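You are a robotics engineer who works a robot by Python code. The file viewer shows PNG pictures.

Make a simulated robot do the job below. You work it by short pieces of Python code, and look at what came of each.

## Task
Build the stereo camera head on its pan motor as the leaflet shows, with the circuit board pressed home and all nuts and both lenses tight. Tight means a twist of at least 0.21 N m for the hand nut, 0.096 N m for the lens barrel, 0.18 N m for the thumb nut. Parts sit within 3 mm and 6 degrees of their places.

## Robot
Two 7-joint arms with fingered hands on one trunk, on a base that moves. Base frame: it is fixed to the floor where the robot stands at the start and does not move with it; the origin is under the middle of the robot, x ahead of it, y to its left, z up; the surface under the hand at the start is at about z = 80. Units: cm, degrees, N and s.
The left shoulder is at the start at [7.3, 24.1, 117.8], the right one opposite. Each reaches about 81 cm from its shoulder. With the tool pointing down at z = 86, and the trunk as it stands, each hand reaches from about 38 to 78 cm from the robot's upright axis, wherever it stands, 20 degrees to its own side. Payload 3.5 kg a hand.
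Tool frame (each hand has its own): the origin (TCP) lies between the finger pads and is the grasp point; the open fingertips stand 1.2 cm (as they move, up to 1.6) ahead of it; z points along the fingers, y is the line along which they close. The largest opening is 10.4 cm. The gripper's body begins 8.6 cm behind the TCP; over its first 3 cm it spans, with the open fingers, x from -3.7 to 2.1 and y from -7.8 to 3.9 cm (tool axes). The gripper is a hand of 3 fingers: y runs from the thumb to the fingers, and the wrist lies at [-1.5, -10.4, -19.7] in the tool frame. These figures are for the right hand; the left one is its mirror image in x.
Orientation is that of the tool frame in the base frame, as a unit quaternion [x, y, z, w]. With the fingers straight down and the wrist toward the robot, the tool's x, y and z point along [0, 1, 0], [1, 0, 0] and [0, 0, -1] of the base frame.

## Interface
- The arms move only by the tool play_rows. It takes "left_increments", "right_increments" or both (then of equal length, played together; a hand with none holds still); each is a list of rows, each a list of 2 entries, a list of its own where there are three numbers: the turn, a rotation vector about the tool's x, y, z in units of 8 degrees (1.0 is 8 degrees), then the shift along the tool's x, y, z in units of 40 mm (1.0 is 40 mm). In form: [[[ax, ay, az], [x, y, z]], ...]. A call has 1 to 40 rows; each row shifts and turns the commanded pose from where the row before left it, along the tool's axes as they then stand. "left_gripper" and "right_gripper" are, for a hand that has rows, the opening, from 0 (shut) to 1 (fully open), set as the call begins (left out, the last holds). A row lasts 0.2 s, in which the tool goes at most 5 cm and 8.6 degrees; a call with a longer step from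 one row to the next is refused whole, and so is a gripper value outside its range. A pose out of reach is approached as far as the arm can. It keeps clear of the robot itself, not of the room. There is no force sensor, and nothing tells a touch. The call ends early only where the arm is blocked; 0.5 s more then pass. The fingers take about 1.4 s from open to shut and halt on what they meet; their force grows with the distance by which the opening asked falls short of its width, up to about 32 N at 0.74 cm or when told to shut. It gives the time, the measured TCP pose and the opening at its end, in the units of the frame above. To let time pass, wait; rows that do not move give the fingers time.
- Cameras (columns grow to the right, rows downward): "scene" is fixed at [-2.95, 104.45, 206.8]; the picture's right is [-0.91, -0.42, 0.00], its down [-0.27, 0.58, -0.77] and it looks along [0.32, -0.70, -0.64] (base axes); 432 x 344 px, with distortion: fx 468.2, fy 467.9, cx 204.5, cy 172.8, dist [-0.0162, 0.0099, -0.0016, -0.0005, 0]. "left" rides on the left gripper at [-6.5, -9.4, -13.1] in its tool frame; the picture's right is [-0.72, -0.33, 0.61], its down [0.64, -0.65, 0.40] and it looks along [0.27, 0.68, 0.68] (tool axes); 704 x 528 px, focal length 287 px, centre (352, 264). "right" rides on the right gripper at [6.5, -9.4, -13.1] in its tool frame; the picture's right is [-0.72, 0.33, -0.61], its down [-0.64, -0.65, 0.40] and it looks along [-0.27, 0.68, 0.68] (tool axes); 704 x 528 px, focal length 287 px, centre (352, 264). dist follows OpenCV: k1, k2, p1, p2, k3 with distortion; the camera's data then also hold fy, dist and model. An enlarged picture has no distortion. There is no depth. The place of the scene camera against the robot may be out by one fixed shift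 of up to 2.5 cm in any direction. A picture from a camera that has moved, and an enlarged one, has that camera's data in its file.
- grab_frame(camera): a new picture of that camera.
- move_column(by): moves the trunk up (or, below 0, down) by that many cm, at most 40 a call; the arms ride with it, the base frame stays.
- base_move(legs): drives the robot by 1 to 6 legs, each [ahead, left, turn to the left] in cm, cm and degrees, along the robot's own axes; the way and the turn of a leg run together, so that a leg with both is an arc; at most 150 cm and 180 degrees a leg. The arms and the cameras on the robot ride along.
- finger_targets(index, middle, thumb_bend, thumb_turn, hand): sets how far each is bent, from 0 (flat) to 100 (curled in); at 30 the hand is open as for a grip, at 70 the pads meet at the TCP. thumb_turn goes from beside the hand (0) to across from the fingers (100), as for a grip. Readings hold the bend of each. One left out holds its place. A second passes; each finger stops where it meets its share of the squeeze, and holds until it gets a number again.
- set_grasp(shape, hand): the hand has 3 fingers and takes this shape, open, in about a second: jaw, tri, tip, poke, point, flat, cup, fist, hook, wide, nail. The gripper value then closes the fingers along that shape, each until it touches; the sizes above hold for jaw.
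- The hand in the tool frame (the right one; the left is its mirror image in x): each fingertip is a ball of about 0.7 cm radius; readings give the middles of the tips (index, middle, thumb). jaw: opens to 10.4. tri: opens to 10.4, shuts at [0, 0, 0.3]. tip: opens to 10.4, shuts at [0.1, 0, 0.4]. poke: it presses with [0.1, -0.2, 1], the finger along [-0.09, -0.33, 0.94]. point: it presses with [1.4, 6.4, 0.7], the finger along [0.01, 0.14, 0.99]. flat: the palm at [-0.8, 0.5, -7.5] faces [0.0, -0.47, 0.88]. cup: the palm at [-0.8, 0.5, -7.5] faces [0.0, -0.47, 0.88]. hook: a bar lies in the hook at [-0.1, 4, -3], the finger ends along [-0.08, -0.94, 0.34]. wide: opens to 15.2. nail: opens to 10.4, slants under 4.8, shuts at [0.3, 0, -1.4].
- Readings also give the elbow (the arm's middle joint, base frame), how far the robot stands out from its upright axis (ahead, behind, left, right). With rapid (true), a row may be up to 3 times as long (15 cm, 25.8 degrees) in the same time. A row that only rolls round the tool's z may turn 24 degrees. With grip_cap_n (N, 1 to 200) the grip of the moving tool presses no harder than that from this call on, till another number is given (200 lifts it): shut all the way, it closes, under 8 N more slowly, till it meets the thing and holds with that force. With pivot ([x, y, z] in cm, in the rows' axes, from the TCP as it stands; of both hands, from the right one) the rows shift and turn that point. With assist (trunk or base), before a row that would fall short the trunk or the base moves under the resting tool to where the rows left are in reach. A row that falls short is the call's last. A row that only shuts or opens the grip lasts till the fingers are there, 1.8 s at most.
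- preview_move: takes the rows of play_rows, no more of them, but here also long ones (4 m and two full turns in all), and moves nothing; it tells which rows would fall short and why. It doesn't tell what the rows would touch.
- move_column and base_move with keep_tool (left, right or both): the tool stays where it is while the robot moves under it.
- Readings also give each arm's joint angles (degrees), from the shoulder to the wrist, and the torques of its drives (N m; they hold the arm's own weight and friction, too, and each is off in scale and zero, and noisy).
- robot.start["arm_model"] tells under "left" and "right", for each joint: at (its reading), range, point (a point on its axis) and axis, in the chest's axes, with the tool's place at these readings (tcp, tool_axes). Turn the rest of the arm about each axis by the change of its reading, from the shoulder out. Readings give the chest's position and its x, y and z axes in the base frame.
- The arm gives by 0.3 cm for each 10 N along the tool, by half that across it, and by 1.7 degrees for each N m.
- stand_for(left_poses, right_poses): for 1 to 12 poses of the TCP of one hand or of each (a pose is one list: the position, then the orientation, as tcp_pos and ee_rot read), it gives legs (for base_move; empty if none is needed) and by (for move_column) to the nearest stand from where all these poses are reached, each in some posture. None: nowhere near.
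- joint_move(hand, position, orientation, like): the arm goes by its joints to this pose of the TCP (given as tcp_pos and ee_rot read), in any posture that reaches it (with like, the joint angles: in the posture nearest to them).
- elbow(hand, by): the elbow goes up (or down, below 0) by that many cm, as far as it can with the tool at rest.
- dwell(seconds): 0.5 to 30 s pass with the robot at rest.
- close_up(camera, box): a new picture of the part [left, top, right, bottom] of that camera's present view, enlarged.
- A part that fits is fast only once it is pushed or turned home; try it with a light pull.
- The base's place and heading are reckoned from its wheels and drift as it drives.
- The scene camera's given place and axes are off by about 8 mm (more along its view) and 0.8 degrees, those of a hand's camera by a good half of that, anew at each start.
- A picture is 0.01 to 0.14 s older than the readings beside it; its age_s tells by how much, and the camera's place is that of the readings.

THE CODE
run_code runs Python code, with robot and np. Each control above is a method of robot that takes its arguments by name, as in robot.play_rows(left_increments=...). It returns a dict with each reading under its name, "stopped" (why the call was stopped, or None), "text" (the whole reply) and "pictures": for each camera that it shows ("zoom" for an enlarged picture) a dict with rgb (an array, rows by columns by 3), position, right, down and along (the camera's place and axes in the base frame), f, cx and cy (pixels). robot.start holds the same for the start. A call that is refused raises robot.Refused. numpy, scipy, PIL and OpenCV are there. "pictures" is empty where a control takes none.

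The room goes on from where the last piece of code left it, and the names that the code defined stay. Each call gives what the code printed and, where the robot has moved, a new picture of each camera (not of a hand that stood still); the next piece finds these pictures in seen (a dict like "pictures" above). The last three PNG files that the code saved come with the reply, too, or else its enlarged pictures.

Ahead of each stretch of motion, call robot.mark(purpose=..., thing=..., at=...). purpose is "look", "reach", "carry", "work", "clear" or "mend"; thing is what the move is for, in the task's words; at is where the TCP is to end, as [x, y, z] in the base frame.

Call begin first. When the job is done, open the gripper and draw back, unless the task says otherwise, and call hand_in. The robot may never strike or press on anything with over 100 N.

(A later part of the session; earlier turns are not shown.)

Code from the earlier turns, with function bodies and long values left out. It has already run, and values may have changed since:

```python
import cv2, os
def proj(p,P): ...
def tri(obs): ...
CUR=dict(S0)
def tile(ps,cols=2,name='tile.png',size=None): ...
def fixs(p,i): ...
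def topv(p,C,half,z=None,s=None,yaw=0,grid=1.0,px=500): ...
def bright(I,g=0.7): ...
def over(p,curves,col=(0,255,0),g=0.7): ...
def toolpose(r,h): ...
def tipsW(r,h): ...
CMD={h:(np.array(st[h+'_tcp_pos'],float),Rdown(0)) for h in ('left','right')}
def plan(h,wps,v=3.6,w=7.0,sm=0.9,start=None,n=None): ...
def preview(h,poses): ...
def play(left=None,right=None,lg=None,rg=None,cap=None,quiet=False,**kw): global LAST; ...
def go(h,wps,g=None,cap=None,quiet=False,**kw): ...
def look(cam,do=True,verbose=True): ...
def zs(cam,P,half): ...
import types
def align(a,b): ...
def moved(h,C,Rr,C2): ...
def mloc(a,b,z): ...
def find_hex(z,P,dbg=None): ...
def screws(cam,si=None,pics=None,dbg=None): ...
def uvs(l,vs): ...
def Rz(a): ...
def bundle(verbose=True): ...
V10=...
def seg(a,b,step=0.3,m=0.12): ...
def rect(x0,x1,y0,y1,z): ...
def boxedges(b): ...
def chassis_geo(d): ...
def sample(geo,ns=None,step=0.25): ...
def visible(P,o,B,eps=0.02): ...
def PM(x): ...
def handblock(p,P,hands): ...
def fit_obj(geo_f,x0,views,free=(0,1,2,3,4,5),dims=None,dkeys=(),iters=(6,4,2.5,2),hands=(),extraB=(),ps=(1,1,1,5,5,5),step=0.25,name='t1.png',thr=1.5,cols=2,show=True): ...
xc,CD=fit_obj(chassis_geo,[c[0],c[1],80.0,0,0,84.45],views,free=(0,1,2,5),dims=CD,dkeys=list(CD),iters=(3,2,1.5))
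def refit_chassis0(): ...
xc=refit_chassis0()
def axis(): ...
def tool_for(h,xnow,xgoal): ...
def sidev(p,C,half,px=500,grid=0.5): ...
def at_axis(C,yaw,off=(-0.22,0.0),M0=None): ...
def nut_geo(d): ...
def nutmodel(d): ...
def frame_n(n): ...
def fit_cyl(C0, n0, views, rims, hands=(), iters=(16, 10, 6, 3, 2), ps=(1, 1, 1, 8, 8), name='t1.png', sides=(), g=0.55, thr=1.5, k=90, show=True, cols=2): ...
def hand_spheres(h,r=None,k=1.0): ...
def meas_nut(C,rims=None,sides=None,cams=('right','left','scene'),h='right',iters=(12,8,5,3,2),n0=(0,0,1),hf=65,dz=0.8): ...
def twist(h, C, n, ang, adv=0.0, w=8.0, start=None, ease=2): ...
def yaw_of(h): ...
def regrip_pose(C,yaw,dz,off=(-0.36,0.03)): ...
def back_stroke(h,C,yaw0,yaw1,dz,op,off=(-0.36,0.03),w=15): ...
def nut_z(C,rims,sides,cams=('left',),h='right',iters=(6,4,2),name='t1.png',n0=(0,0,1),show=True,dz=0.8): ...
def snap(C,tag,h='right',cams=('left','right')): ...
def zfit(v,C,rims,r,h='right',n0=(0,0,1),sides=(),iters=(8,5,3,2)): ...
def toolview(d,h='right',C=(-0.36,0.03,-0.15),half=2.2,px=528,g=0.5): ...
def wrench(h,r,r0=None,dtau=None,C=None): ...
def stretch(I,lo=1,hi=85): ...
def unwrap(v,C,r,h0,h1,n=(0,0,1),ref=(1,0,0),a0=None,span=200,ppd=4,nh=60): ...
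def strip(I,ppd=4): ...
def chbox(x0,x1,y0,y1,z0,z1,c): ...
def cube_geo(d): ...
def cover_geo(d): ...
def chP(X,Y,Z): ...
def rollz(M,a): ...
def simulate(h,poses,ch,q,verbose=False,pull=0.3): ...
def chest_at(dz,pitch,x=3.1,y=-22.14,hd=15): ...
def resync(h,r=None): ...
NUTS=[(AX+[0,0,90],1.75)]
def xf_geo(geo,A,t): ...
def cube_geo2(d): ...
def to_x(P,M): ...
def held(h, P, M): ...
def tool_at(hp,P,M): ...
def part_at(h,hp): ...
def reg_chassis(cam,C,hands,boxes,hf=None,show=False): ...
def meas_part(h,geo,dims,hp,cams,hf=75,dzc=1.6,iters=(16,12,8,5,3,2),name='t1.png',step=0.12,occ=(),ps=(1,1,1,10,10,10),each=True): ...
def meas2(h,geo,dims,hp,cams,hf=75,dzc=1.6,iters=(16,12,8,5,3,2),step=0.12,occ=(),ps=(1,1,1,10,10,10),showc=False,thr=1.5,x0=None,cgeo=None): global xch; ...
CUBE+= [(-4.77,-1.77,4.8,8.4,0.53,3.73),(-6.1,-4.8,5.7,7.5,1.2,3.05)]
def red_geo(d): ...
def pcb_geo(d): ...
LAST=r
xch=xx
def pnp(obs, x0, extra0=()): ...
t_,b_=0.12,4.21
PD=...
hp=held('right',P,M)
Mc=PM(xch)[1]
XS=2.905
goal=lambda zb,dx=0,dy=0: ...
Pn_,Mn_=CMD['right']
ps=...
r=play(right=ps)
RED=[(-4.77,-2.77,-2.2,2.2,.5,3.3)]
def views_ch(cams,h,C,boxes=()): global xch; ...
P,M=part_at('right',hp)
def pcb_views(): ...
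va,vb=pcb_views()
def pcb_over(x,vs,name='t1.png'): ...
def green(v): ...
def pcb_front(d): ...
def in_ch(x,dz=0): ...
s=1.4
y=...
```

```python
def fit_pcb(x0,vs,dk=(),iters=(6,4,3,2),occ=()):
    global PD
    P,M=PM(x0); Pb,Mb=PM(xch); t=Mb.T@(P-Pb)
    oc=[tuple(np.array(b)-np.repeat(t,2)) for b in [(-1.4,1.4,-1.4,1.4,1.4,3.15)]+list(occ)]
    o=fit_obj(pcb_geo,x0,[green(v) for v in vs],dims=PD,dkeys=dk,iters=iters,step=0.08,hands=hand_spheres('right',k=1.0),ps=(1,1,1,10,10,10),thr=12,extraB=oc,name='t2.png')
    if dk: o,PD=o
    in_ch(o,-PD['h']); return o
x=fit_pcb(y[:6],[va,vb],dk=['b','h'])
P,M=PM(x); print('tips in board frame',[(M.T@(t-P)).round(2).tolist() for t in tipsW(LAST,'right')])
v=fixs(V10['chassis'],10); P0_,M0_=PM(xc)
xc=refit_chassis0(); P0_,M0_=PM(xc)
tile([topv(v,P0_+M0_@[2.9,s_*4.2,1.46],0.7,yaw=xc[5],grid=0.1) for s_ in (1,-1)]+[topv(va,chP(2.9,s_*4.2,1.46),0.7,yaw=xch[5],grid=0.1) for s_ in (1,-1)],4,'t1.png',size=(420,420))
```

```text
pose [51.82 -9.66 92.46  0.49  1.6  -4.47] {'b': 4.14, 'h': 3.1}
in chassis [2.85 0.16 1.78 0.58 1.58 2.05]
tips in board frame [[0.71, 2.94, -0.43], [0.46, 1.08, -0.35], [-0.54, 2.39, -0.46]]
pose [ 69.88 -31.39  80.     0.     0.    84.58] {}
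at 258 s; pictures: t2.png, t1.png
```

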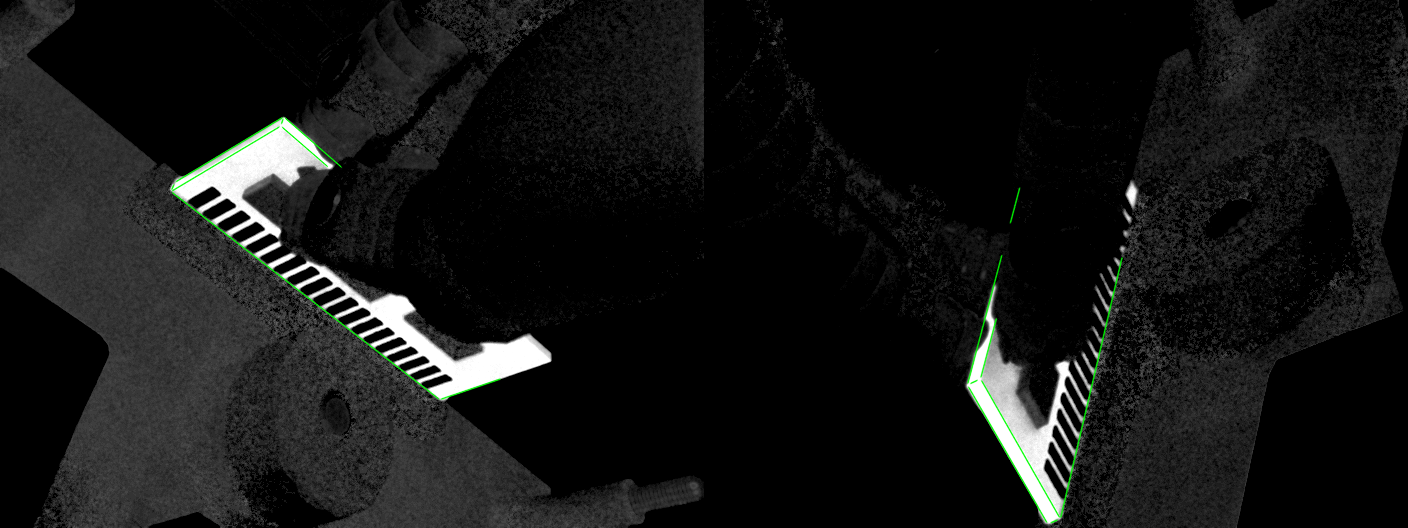

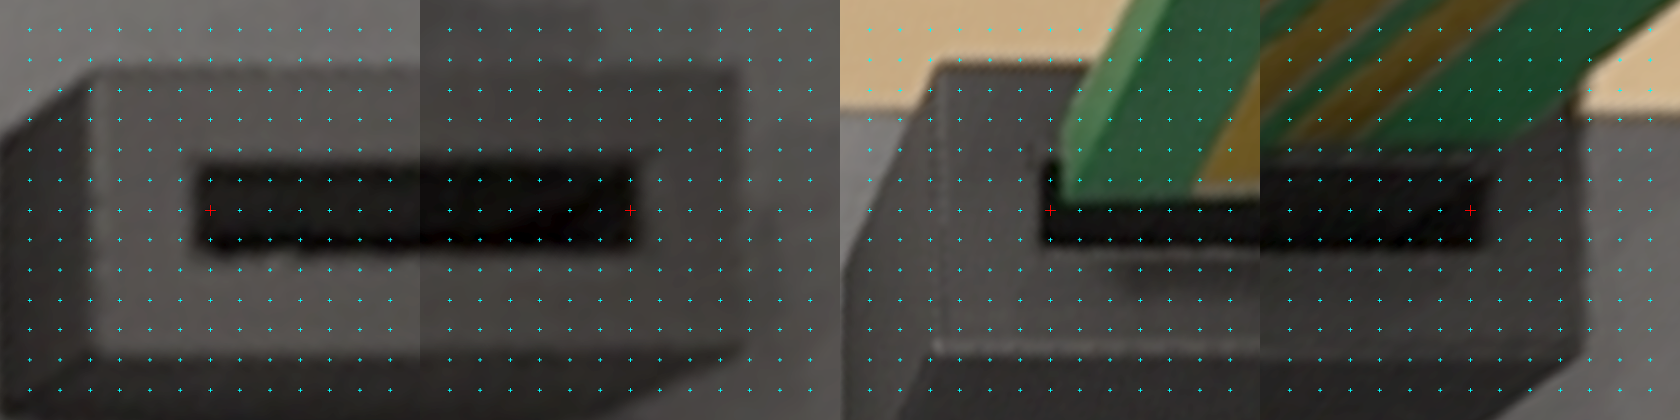

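```python
import inspect
PD.update(t=0.12,b=4.21,h=3.0)
vs=pcb_views()
print(len(vs),[ (type(v), (v.keys() if isinstance(v,dict) else len(v))) for v in vs])
print(in_ch(x),in_ch(y[:6]))
pcb_over(x,vs,'t1.png')
```

```text
2 [(<class 'dict'>, dict_keys(['position', 'right', 'down', 'along', 'f', 'cx', 'cy', 'age_s', 'rgb'])), (<class 'dict'>, dict_keys(['position', 'right', 'down', 'along', 'f', 'cx', 'cy', 'age_s', 'rgb']))]
in chassis [2.94 0.14 4.87 0.58 1.58 2.05]
in chassis [3.02 0.04 4.75 1.46 1.89 2.54]
[2.935 0.136 4.87  0.58  1.582 2.05 ] [3.021 0.037 4.75  1.459 1.89  2.538]
at 258 s; pictures: t1.png
```

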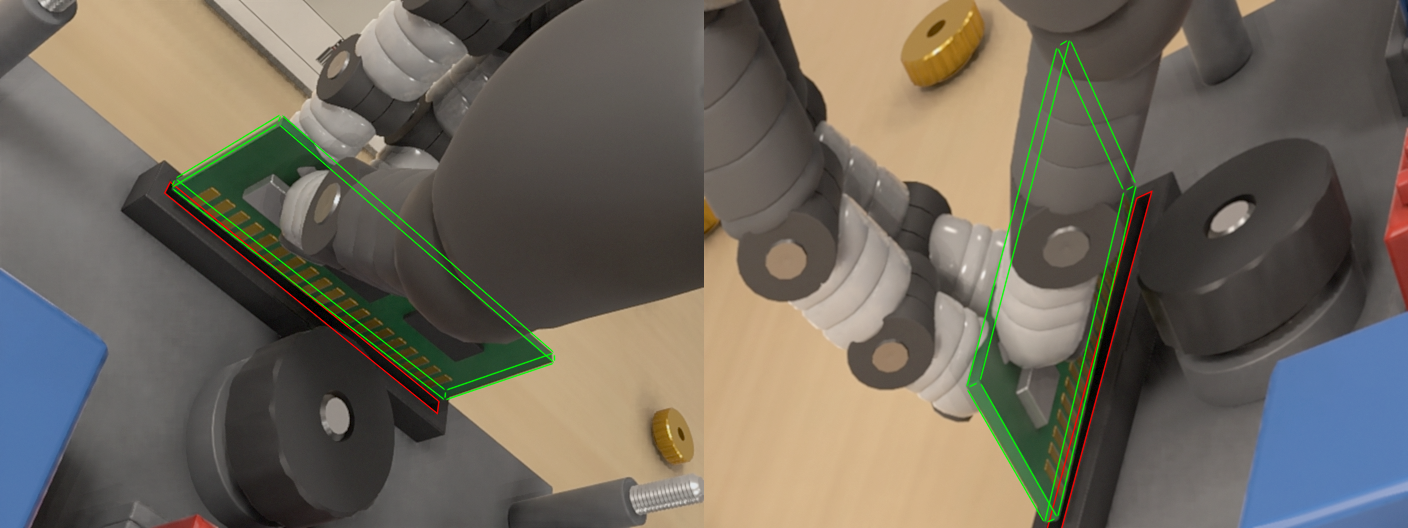

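```python
from scipy.spatial.transform import Rotation as Rot
Pc_,Mc_=PM(xch)
print(np.round(Mc-Mc_,4))
def pcb_from_low(L,ang):
    Mr=PM(np.r_[0,0,0,ang])[1]
    top=np.array(L)+Mr[:,2]*3.0
    return chP(*top),Mc@Mr
Pp,Mp=pcb_from_low([2.885,0.135,1.755],[1.0,1.75,2.3])
print(in_ch(to_x(Pp,Mp)))
hp=held('right',Pp,Mp)
XS=2.915
g=goal(1.6)
print(g[0],CMD['right'][0], np.degrees(Rot.from_matrix(CMD['right'][1].T@g[1]).as_rotvec()))
print(part_at('right',hp))
```

```text
[[-0.  0. -0.]
 [-0. -0. -0.]
 [ 0.  0.  0.]]
in chassis [2.98 0.09 4.75 1.02 1.73 2.28]
[2.979 0.086 4.753 1.016 1.73  2.285]
[51.983 -7.422 92.215] [51.963 -7.338 92.412] [-1.579 -1.383  2.208]
(array([51.857, -9.71 , 92.343]), array([[ 0.997,  0.074,  0.029],
       [-0.074,  0.997, -0.018],
       [-0.031,  0.016,  0.999]]))
at 258 s; pictures: none, as the robot has not moved
```

```python
robot.mark(purpose='carry',thing='circuit board',at=[float(v) for v in g[0]])
r=go('right',[(g[0],g[1],0.5,1.5)])
vs=pcb_views()
x0=to_x(*part_at('right',hp))
in_ch(x0)
pcb_over(x0,vs,'t1.png')
print([ (v['rgb'].shape,v['f']) for v in vs])
```

```text
right t 259.0 P [51.93 -7.31 92.09] err [-0.05  0.11 -0.13] ang [-0.16 -0.2  -0.  ] gap 0.0 q [92, -4, -99, 89, 40, -110, 112] stop None
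in chassis [ 2.92  0.    4.6   0.02 -0.02 -0.02]
[((528, 704, 3), 879.1), ((528, 704, 3), 1743.0)]
at 259 s; pictures: scene, t1.png
```

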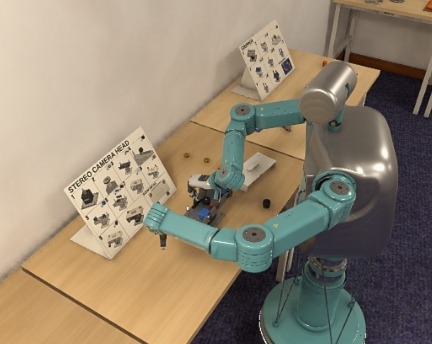

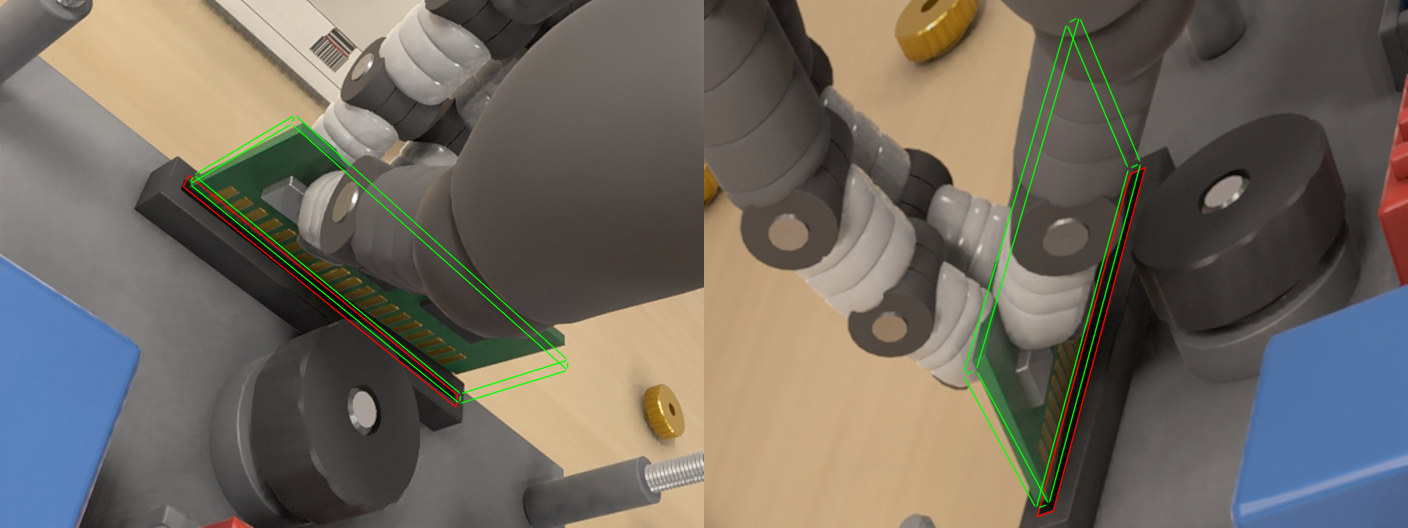

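```python
x0b=x0.copy(); x0b[5]+=4
res=fit_pcb(x0b,vs,iters=(20,14,8,5,3,2))
print(res)
za=zs('right',chP(2.9,3.6,2.0),48); zb_=zs('right',chP(2.9,-3.6,2.0),48)
zc=zs('left',chP(2.9,2.6,2.2),45); 
print(za['f'],zb_['f'],zc['f'])
def slot_curves(Z=1.46):
    return [np.array([chP(2.77,-4.24,Z),chP(2.77,4.24,Z),chP(3.07,4.24,Z),chP(3.07,-4.24,Z),chP(2.77,-4.24,Z)])]
tile([bright(za['rgb'],0.6) if False else za,zb_],2,'t3.png')
```

```text
pose [51.87 -9.69 92.36  1.08 -3.37 -1.  ] {}
in chassis [ 3.16  0.19  1.78  1.17 -3.39  5.51]
[51.872 -9.688 92.361  1.084 -3.365 -1.005]
2106.1 2106.1 2230.0
at 259 s; pictures: t2.png, t3.png
```

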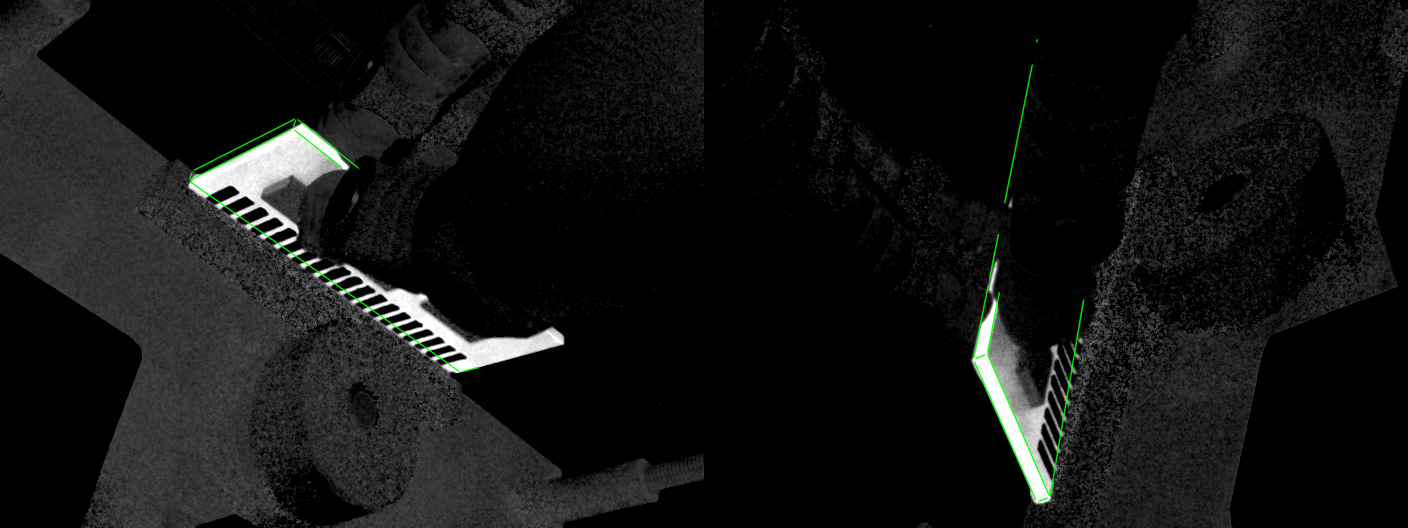

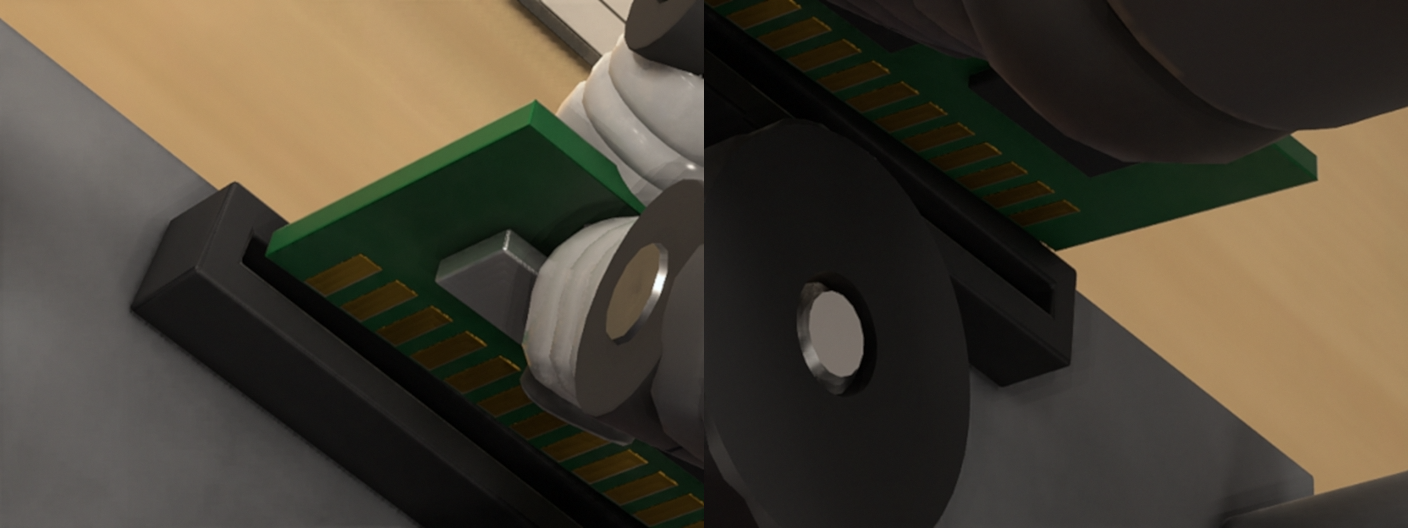

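```python
xf=np.array(res[0] if isinstance(res,tuple) else res)
Pb,Mb=PM(xf)
Pt,Mt=toolpose('right') if len(inspect.signature(toolpose).parameters)==1 else toolpose('right',LAST)
print(Pt,Mt)
for t in LAST['right_fingertips']:
    W=Pt+Mt@np.array(t); print(np.round(Mb.T@(W-Pb),2), np.round(Mc.T@(W-Pc_),2))
zc=zs('left',chP(2.9,2.6,4.0),42); zd=zs('right',chP(2.9,2.6,4.4),60)
tile([zc,zd],2,'t3.png')
```

```text
Traceback (most recent call last):
  File "code106", line 4, in <module>
    Pt,Mt=toolpose('right') if len(inspect.signature(toolpose).parameters)==1 else toolpose('right',LAST)
                                                                                   ~~~~~~~~^^^^^^^^^^^^^^
  File "code16", line 2, in toolpose
    def toolpose(r,h): return np.array(r[h+'_tcp_pos'],float),Rot.from_quat(r[h+'_ee_rot']).as_matrix()
                                         ~^~~~~~~~~~~
TypeError: unsupported operand type(s) for +: 'dict' and 'str'
at 259 s; pictures: none, as the robot has not moved
```

```python
Pt,Mt=toolpose(LAST,'right')
for t in LAST['right_fingertips']:
    W=Pt+Mt@np.array(t); print(np.round(Mb.T@(W-Pb),2), np.round(Mc.T@(W-Pc_),2))
zc=zs('left',chP(2.9,2.6,4.0),42); zd=zs('right',chP(2.9,2.6,4.4),60)
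tile([zc,zd],2,'t3.png')
```

```text
[ 0.61  2.74 -0.55] [3.36 2.91 4.31]
[ 0.31  1.04 -0.44] [3.23 1.18 4.37]
[-0.54  2.32 -0.7 ] [2.27 2.39 4.08]
at 259 s; pictures: t3.png
```

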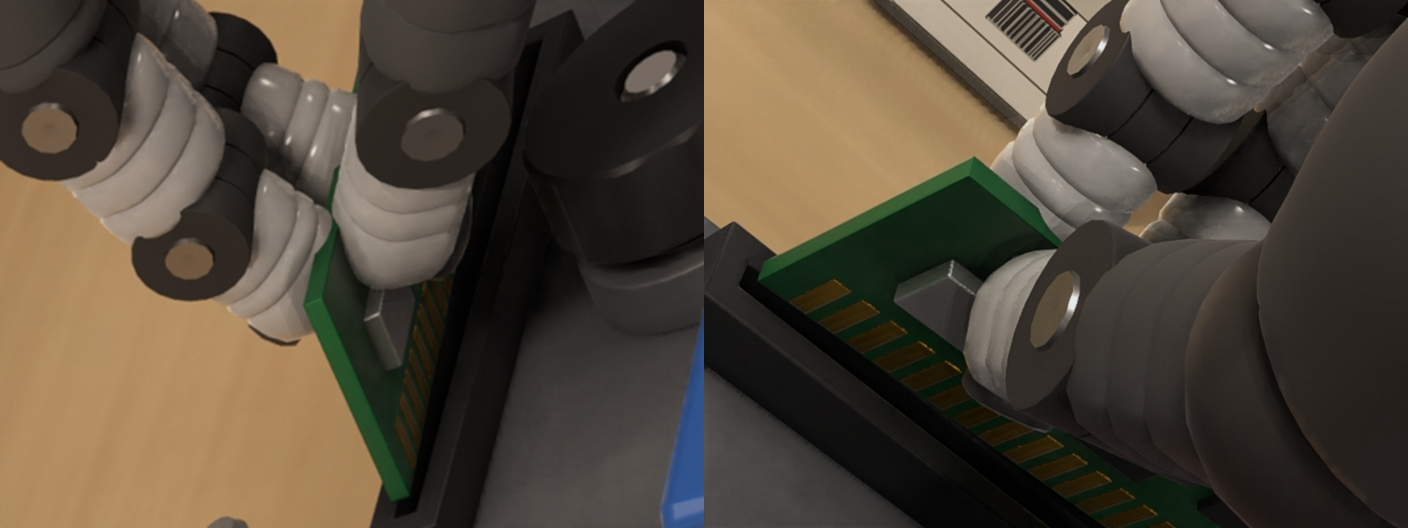

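```python
def cpt(obs):
    o=tri(obs); P=o[0] if isinstance(o,tuple) else o
    return np.round(Mc.T@(np.array(P)-Pc_),3), (o[1] if isinstance(o,tuple) else None)
def crop(v,c,hw,s=4,g=0.6):
    import cv2
    u,w=int(c[0]),int(c[1]); im=v['rgb']
    pad=np.pad(im,((hw,hw),(hw,hw),(0,0)))
    a=pad[w:w+2*hw,u:u+2*hw]
    a=(255*(a/255.)**g).astype(np.uint8)
    a=cv2.resize(a,None,fx=s,fy=s,interpolation=cv2.INTER_CUBIC)
    for k in range(-hw+ (hw-u)%10 ,hw,10):
        pass
    for uu in range((u-hw)//10*10+10,u+hw,10):
        X=int((uu-(u-hw)+0.5)*s); cv2.line(a,(X,0),(X,8),(255,255,0),1); 
        if uu%20==0: cv2.putText(a,str(uu),(X-12,20),0,0.4,(255,255,0),1)
    for vv in range((w-hw)//10*10+10,w+hw,10):
        Y=int((vv-(w-hw)+0.5)*s); cv2.line(a,(0,Y),(8,Y),(255,255,0),1)
        if vv%20==0: cv2.putText(a,str(vv),(10,Y+4),0,0.4,(255,255,0),1)
    return a
zc2=zs('left',chP(2.9,4.0,1.7),40)
pa=proj(za,chP(2.9,4.2,1.6)); pc=proj(zc2,chP(2.9,4.2,1.6)); print(pa,pc)
A=crop(za,np.ravel(pa),50,6); B=crop(zc2,np.ravel(pc),50,6)
from PIL import Image
Image.fromarray(np.hstack([A,B])).save('t1.png')
```

```text
[269.184 240.19 ] [351.561 284.295]
at 259 s; pictures: t1.png
```

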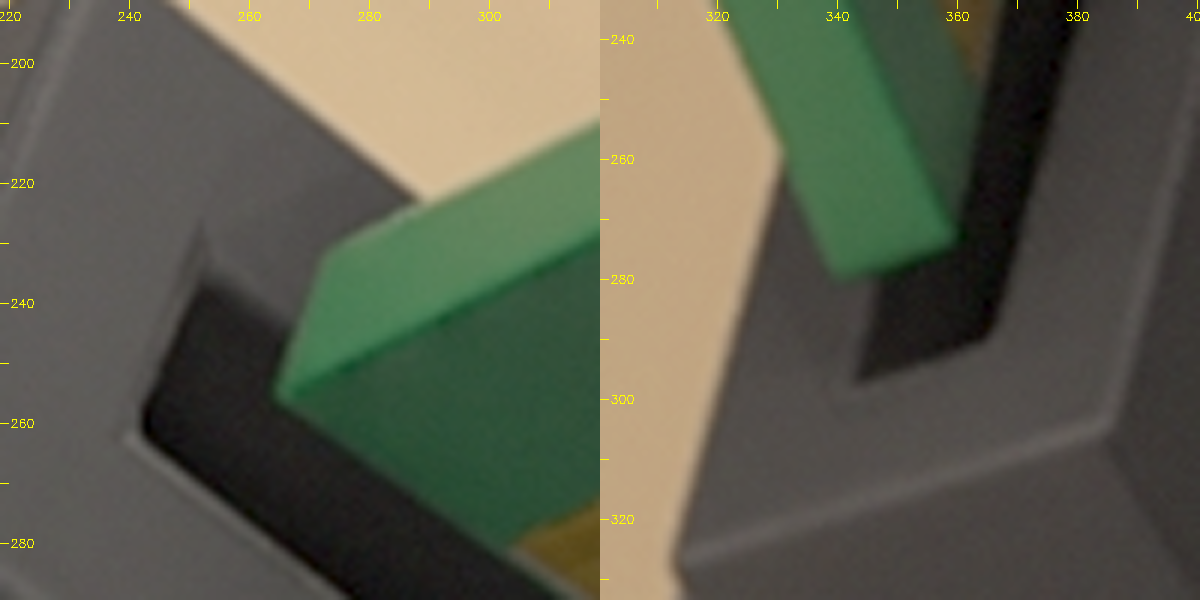

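```python
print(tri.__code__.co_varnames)
for nm,a,b in [('bf',(264.3,255.5),(360,274)),('br',(273,232),(339.5,280)),('sf',(241,261.5),(366,290)),('sr',(252.5,226),(338.5,300.5))]:
    try:
        print(nm,cpt([(za,*a),(zc2,*b)]))
    except Exception as e:
        print(nm,cpt([(za,a),(zc2,b)]))
for v in (za,zc2): print(np.round(Mc.T@(v['position']-Pc_),2))
```

```text
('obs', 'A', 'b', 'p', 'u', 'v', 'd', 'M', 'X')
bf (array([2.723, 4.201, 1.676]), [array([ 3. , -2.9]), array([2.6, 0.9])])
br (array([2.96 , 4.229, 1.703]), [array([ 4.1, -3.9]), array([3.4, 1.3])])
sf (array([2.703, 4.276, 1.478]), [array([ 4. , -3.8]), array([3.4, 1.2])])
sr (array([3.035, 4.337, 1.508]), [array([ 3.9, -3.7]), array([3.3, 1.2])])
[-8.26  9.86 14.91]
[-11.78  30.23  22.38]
at 259 s; pictures: none, as the robot has not moved
```

```python
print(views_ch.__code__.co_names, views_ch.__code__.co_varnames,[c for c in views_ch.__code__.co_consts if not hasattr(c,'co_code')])
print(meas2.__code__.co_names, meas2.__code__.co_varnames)
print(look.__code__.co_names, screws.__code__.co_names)
import dis
dis.dis(views_ch)
```

```text
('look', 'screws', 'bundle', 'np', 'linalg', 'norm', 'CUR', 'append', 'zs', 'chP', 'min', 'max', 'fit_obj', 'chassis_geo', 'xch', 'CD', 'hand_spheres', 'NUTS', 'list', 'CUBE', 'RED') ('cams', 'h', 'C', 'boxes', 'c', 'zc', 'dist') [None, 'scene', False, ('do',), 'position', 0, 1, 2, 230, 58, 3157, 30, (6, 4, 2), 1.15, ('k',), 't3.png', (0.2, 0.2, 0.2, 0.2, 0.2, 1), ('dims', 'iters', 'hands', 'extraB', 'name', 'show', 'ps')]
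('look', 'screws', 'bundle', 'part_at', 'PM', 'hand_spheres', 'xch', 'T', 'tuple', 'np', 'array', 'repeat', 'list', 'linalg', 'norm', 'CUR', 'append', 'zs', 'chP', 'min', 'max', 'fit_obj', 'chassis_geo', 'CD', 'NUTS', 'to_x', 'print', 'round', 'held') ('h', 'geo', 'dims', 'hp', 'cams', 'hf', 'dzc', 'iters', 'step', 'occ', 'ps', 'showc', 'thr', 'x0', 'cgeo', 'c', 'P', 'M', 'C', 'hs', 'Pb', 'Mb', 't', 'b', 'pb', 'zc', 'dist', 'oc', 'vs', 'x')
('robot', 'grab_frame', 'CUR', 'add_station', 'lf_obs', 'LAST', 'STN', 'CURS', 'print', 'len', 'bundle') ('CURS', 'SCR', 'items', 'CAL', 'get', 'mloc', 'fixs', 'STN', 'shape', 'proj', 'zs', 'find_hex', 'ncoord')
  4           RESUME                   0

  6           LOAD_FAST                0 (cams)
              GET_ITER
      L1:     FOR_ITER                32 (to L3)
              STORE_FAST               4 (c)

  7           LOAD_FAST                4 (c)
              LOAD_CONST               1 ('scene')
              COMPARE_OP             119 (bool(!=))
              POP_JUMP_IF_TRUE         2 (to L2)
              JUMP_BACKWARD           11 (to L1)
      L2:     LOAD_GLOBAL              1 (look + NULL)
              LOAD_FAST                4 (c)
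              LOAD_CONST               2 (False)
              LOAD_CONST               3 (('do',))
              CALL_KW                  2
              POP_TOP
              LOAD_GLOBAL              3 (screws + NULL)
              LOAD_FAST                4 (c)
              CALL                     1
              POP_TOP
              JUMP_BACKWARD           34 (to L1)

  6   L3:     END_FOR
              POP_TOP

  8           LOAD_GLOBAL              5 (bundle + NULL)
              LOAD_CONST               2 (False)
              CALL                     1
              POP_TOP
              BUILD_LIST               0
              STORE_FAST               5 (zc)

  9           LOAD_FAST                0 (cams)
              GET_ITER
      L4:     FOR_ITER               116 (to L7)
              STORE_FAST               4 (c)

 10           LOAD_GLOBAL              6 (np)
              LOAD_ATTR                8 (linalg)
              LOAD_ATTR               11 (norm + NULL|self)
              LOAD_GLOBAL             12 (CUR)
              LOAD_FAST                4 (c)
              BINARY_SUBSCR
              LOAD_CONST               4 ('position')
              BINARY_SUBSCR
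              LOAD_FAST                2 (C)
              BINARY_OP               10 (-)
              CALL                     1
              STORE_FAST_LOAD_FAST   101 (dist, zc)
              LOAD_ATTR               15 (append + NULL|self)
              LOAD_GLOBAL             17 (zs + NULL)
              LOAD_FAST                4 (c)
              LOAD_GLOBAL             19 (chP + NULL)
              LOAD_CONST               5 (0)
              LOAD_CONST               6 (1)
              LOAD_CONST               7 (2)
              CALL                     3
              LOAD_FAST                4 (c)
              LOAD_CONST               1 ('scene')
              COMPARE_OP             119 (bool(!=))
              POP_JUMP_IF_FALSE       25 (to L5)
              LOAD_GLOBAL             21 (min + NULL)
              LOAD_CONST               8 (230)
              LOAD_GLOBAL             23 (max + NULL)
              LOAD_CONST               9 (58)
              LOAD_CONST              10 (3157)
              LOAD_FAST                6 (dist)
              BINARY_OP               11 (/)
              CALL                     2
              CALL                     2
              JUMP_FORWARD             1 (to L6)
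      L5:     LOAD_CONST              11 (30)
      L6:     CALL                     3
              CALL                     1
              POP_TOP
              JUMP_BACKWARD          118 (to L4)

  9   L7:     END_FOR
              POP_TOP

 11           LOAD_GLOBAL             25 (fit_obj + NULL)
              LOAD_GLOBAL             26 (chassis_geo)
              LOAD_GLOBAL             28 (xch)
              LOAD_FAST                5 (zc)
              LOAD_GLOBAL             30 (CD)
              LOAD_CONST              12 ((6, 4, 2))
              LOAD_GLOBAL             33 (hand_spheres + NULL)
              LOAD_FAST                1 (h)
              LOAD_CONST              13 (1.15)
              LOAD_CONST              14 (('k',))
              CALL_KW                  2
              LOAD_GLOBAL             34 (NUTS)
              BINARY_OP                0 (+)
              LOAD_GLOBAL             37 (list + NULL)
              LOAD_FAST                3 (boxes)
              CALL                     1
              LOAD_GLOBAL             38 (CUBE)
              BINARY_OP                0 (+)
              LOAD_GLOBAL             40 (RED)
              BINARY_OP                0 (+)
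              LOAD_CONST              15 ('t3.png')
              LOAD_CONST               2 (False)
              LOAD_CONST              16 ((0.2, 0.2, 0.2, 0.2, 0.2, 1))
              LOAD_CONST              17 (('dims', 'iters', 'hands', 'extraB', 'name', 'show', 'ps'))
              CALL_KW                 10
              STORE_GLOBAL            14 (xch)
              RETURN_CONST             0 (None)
at 259 s; pictures: none, as the robot has not moved
```

```python
views_ch(['left','right'],'right',chP(0,0,2))
Pc_,Mc=PM(xch); print(xch)
zA=zs('right',chP(2.9,3.8,3.0),48); zB=zs('right',chP(3.2,-4.0,3.0),48); zC=zs('left',chP(2.9,2.0,3.0),50)
def cr(v,P,hw=40,s=5,g=0.6): return crop(v,np.ravel(proj(v,P)),hw,s,g)
row1=[cr(zA,chP(2.9,4.2,1.6)),cr(zA,chP(2.7,4.2,4.7)),cr(zB,chP(3.15,-4.2,1.55),50,4,0.45),cr(zB,chP(3.4,-4.1,4.7))]
row2=[cr(zC,chP(2.9,4.2,1.6)),cr(zC,chP(2.7,4.2,4.7)),cr(zC,chP(3.3,-4.1,4.7),50,4),cr(zC,chP(2.9,-4.2,1.5),50,4,0.45)]
Image.fromarray(np.vstack([np.hstack(row1),np.hstack(row2)])).save('t1.png')
```

```text
station 72 left 62
station 73 right 74
pose [48.88 -9.46 87.58 -0.08  0.05 -6.51] {}
[48.881 -9.459 87.581 -0.08   0.047 -6.513]
at 259 s; pictures: t1.png
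```

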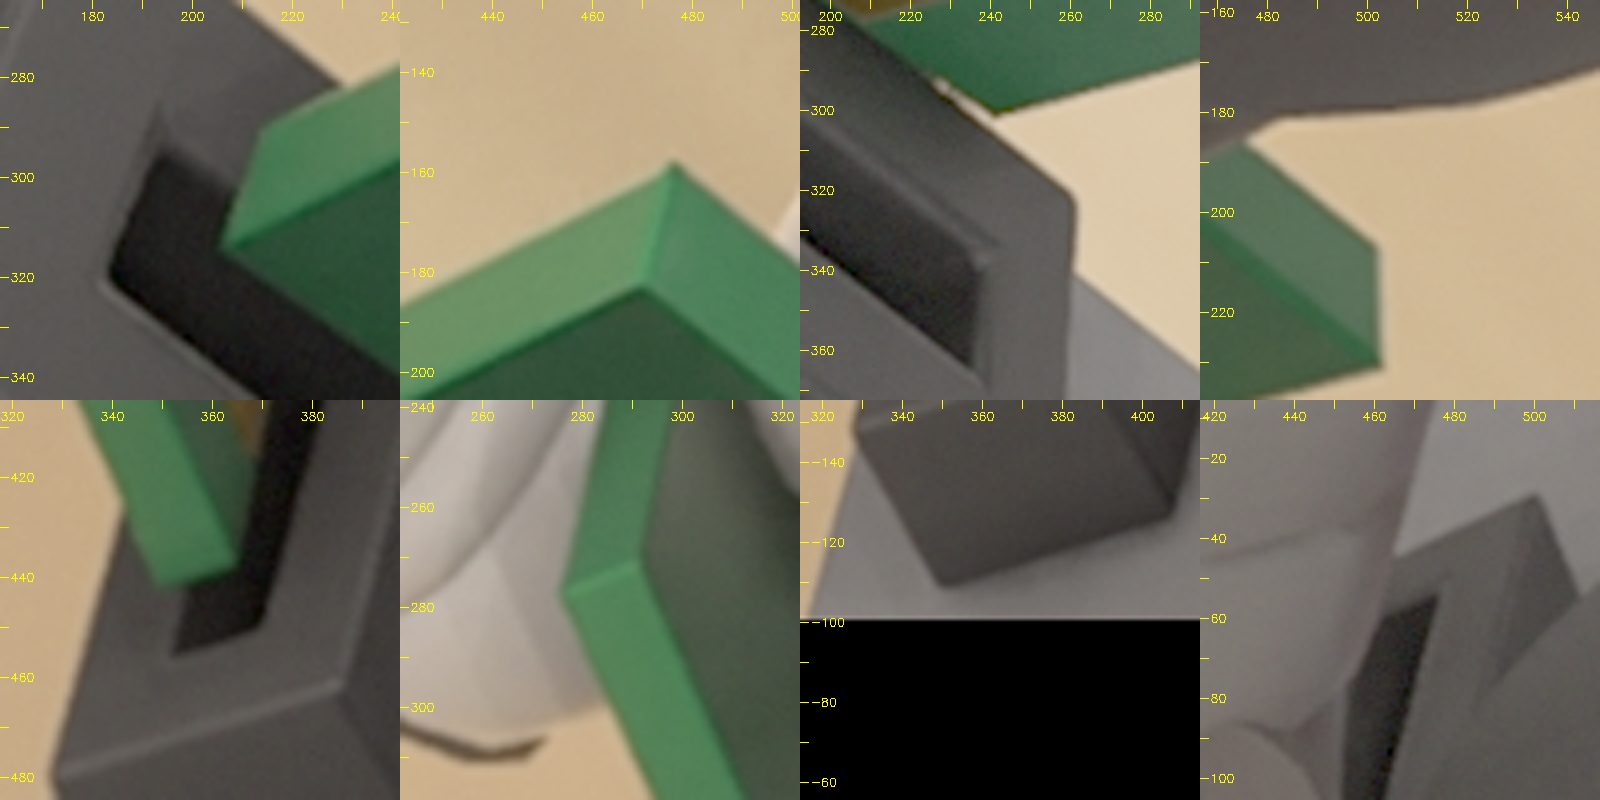

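```python
from scipy.optimize import least_squares
def solve_pcb(obs,x0,dims0=(0.12,4.2,3.0),slot0=(2.76,3.08,4.26,1.46),sd=(0.01,0.05,0.05),ss=(0.03,0.03,0.03,0.03)):
    # obs: (view,cam,kind,(sx,sy,sz),(u,v)); pose x in chassis frame, origin lower-edge centre
    def pts(p,kind,s):
        t,b,h=p[6:9]; a0,a1,yl,zt=p[9:13]
        if kind=='b':
            M=PM(np.r_[0,0,0,p[3:6]])[1]; L=p[:3]+M@np.array([s[0]*t,s[1]*b,s[2]*h])
        else: L=np.array([a0 if s[0]<0 else a1,s[1]*yl,zt])
        return chP(*L)
    def f(p):
        e=[]
        for v,cam,kind,s,uv in obs:
            o=p[13:15] if cam=='right' else p[15:17]
            e+=list(np.ravel(proj(v,pts(p,kind,s)))+o*v['f']/2000-np.array(uv))
        e+=list((p[6:9]-dims0)/np.array(sd))+list((p[9:13]-slot0)/np.array(ss))+list(p[13:17]/3.)
        return np.array(e)
    s=least_squares(f,np.r_[x0,dims0,slot0,0,0,0,0])
    J=s.jac; sg=np.sqrt(np.diag(np.linalg.inv(J.T@J)))
    print('pose',np.round(s.x[:6],3),'+-',np.round(sg[:6],3)); print('dims',np.round(s.x[6:9],3),'slot',np.round(s.x[9:13],3),'cam',np.round(s.x[13:],1))
    print('res',np.round(s.fun[:2*len(obs)],1))
    return s.x
obs=[(zA,'right','b',(-1,1,0),(205.5,314.5)),(zA,'right','b',(1,1,0),(214,290.5)),(zA,'right','s',(-1,1),(182,320.5)),(zA,'right','s',(1,1),(193.8,285)),
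(zA,'right','b',(-1,1,1),(469.7,183)),(zA,'right','b',(1,1,1),(476.5,157.5)),
(zB,'right','b',(-1,-1,0),(241.5,301.3)),(zB,'right','s',(-1,-1),(237,366)),(zB,'right','s',(1,-1),(241,333)),(zB,'right','b',(-1,-1,1),(503,231)),(zB,'right','b',(1,-1,1),(502.3,207.3)),
(zC,'left','b',(-1,1,0),(365,438)),(zC,'left','b',(1,1,0),(349,442.5)),(zC,'left','s',(-1,1),(370.3,450)),(zC,'left','s',(1,1),(348,458)),
(zC,'left','b',(-1,1,1),(291.5,271)),(zC,'left','b',(1,1,1),(276,277)),(zC,'left','s',(-1,-1),(476,54))]
p=solve_pcb(obs,[3.1,0,1.6,0,-3,4])
```

```text
pose [ 3.194 -0.008  1.601  1.38  -3.197  4.274] +- [0.025 0.022 0.028 0.189 0.196 0.188]
dims [0.119 4.212 3.024] slot [2.75  3.103 4.255 1.476] cam [-0.7 -1.3 -0.9  0.2]
res [-0.  -0.3 -0.1 -0.2 -0.7 -0.8  1.1  2.2  0.2 -0.1 -0.3  0.8 -0.4  0.3
  0.7 -0.  -0.8 -1.4  0.2  0.3  0.2 -0.6 -0.3 -0.7  0.5  0.  -0.5  1.5
  0.2  0.8 -0.  -0.  -0.5  0.4  0.9 -2. ]
at 259 s; pictures: none, as the robot has not moved
```

```python
SL=p[9:13].copy(); XS=(SL[0]+SL[1])/2; PD.update(t=0.119,b=4.212,h=3.02)
def low_pose(p6):   # pose (world) of the lower-edge-centre frame
    return chP(*p6[:3]), Mc@PM(np.r_[0,0,0,p6[3:6]])[1]
hpl=held('right',*low_pose(p))
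def goal_c(Cn,ang):  # near lower corner at Cn (chassis frame), board angles ang
    Mr=PM(np.r_[0,0,0,ang])[1]
    L=np.array(Cn)-Mr[:,1]*4.212
    return tool_at(hpl,chP(*L),Mc@Mr)
g=goal_c([XS,4.13,1.66],[-5,0,0])
print(XS,g[0],np.degrees(Rot.from_matrix(CMD['right'][1].T@g[1]).as_rotvec()))
ps=plan('right',[(g[0],g[1],0.5,1.5)])
print(len(ps)); print(preview('right',ps))
```

```text
2.9268350353300274 [52.095 -7.149 92.36 ] [ 2.941 -7.471  2.492]
8
every row is in reach
right fingertips at the last pose, as now bent (base frame): [[52.7, -6.8, 91.9], [52.3, -8.5, 92.2], [51.5, -7.2, 91.8]]
at 259 s; pictures: scene
```

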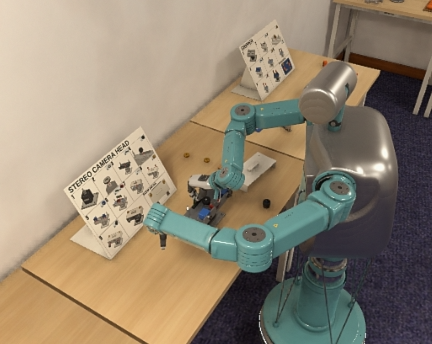

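```python
robot.mark(purpose='carry',thing='circuit board',at=[float(v) for v in g[0]])
r=play(right=ps)
def low_now():
    P,M=part_at('right',hpl); return np.r_[Mc.T@(P-Pc_),to_x(np.zeros(3),Mc.T@M)[3:]]
def bpt(p6,s):
    M=PM(np.r_[0,0,0,p6[3:6]])[1]; return chP(*(p6[:3]+M@np.array([s[0]*0.119,s[1]*4.212,s[2]*3.02])))
def corner_views(p6):
    global zA,zB,zC,Pc_,Mc
    views_ch(['left','right'],'right',chP(0,0,2)); Pc_,Mc=PM(xch)
    zA=zs('right',bpt(p6,(0,0.9,0.45)),48); zB=zs('right',bpt(p6,(0,-0.95,0.35)),48); zC=zs('left',chP(2.9,2.0,2.9),50)
    row1=[cr(zA,bpt(p6,(0,1,0))),cr(zA,bpt(p6,(0,1,1))),cr(zB,(bpt(p6,(0,-1,0))+chP(XS,-4.25,1.47))/2,66,3,0.45),cr(zB,bpt(p6,(0,-1,1)))]
    row1[2]=np.pad(row1[2],((0,4),(0,4),(0,0)))
    row2=[cr(zC,bpt(p6,(0,1,0))),cr(zC,bpt(p6,(0,1,1))),cr(zC,chP(2.9,-4.2,1.5),50,4,0.45),np.array(Image.fromarray(zC['rgb']).resize((400,400)))]
    Image.fromarray(np.vstack([np.hstack(row1),np.hstack(row2)])).save('t1.png')
    for nm,v in (('A',zA),('B',zB),('C',zC)):
        print(nm,[(s,np.round(np.ravel(proj(v,bpt(p6,s))),0).tolist()) for s in ([(-1,1,0),(1,1,0),(-1,1,1),(1,1,1)] if nm!='B' else [(-1,-1,0),(-1,-1,1),(1,-1,1)])])
p6=low_now(); print(p6, LAST['right_fingertips'])
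corner_views(p6)
```

```text
right t 260.9 P [52.09 -7.09 92.31] err [-0.01  0.06 -0.05] ang [-0.03  0.01 -0.12] gap 0.0 q [91, -9, -98, 78, 45, -113, 106] stop None
[ 2.927 -0.066  2.027 -5.     0.     0.   ] [[0.43, 0.48, 0.31], [-1.24, 0.46, 0.39], [-0.08, -0.59, 0.3]]
station 74 left 61
station 75 right 66
pose [48.88 -9.46 87.6  -0.12  0.06 -6.52] {}
A [((-1, 1, 0), [199.0, 302.0]), ((1, 1, 0), [207.0, 278.0]), ((-1, 1, 1), [462.0, 171.0]), ((1, 1, 1), [468.0, 146.0])]
B [((-1, -1, 0), [281.0, 308.0]), ((-1, -1, 1), [542.0, 238.0]), ((1, -1, 1), [542.0, 213.0])]
C [((-1, 1, 0), [364.0, 429.0]), ((1, 1, 0), [349.0, 434.0]), ((-1, 1, 1), [275.0, 287.0]), ((1, 1, 1), [260.0, 293.0])]
at 261 s; pictures: scene, right, t1.png
```

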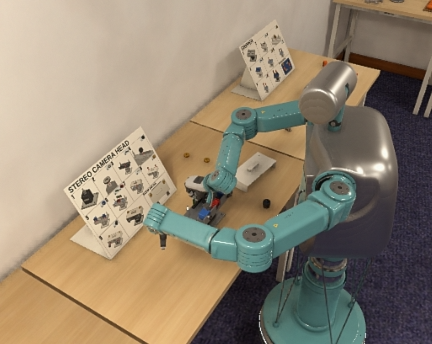

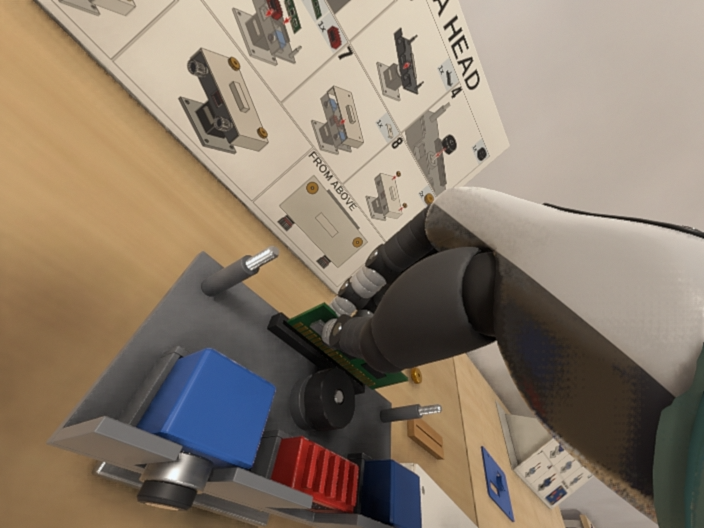

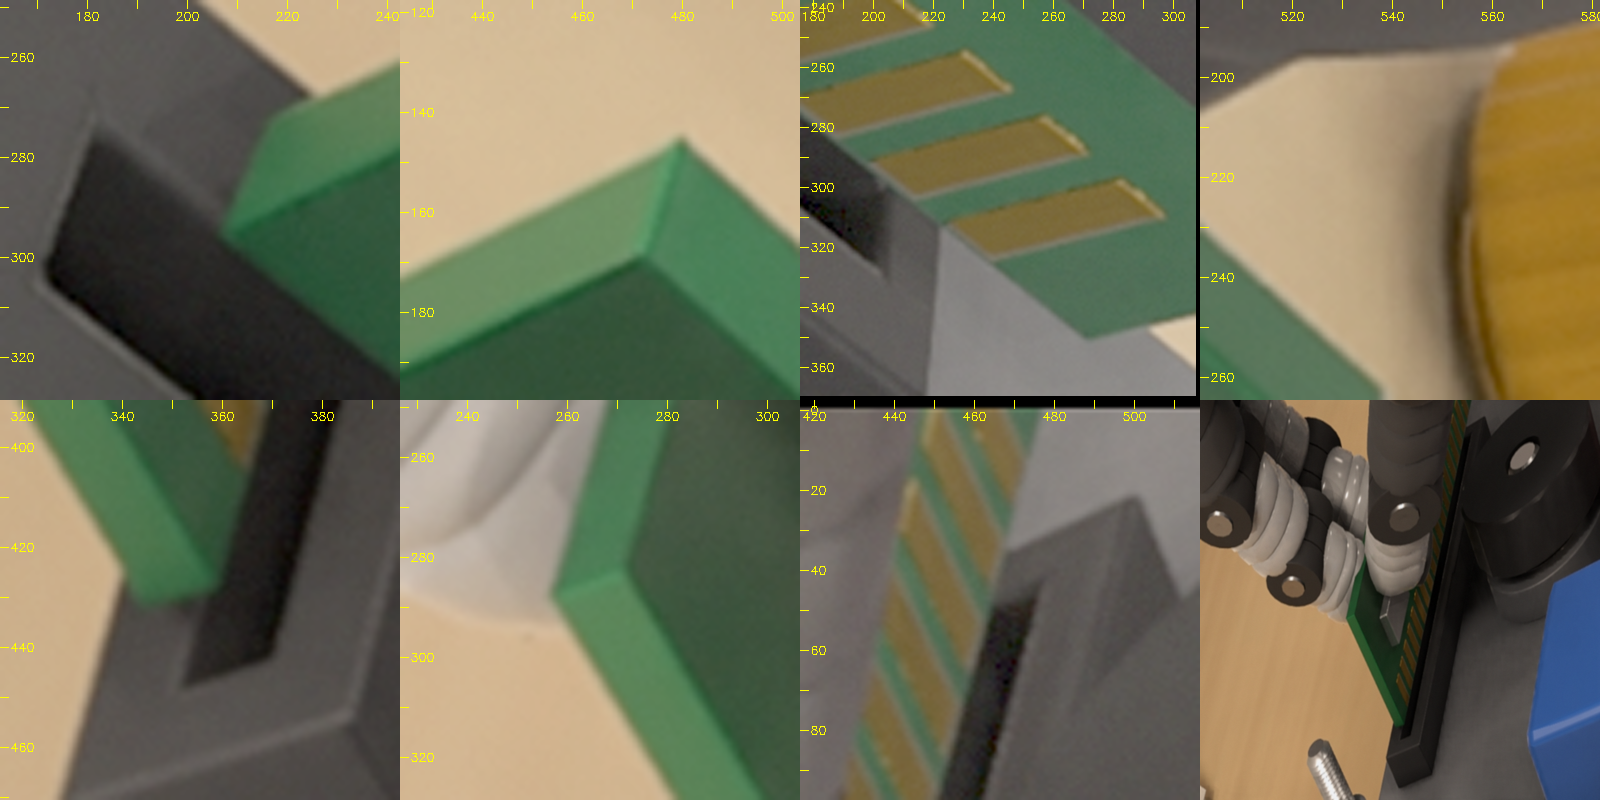

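```python
obs=[(zA,'right','b',(-1,1,0),(207,295.5)),(zA,'right','b',(1,1,0),(217,271.5)),(zA,'right','s',(-1,1),(170.3,305)),(zA,'right','s',(1,1),(182,271)),
(zA,'right','b',(-1,1,1),(472,169)),(zA,'right','b',(1,1,1),(480,144.5)),
(zB,'right','b',(-1,-1,0),(271.5,350.5)),(zB,'right','s',(-1,-1),(205,331)),
(zC,'left','b',(-1,1,0),(359.7,428)),(zC,'left','b',(1,1,0),(343.5,432)),(zC,'left','s',(-1,1),(370.5,442)),
(zC,'left','b',(-1,1,1),(272,282)),(zC,'left','b',(1,1,1),(256.8,287.5)),(zC,'left','s',(-1,-1),(475.5,46.5))]
p2=solve_pcb(obs,p6,dims0=(0.119,4.212,3.02),slot0=SL,sd=(0.005,0.02,0.02),ss=(0.02,)*4)
print(Mc.T@(bpt(p2,(0,1,0))-Pc_),Mc.T@(bpt(p2,(0,-1,0))-Pc_))
def pcurves(p6):
    c=[]
    for sx in (-1,1): c.append(np.array([bpt(p6,(sx,a,b)) for a,b in ((1,0),(1,1),(-1,1),(-1,0),(1,0))]))
    return c
def slot_curves(): return [np.array([chP(SL[0],-SL[2],SL[3]),chP(SL[0],SL[2],SL[3]),chP(SL[1],SL[2],SL[3]),chP(SL[1],-SL[2],SL[3]),chP(SL[0],-SL[2],SL[3])])]
tile([over(zB,pcurves(p2)+slot_curves()),over(zC,pcurves(p2)+slot_curves())],2,'t1.png')
```

```text
pose [ 2.74  -0.049  2.036 -4.173 -0.671 -3.198] +- [0.023 0.029 0.029 0.191 0.27  0.155]
dims [0.122 4.196 3.012] slot [2.755 3.099 4.258 1.475] cam [ 0.4  0.9 -0.4  0.6]
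res [-0.4 -0.3 -0.5  0.2  0.1  0.6  0.9  0.2  0.4  0.2  0.2  0.4  0.3  0.
 -0.9 -1.4 -1.  -0.3  0.4  0.  -0.6  2.2 -0.1  0.2 -0.3  0.2  1.6 -2.4]
[2.978 4.145 1.73 ] [ 2.502 -4.243  2.343]
at 261 s; pictures: t1.png
```

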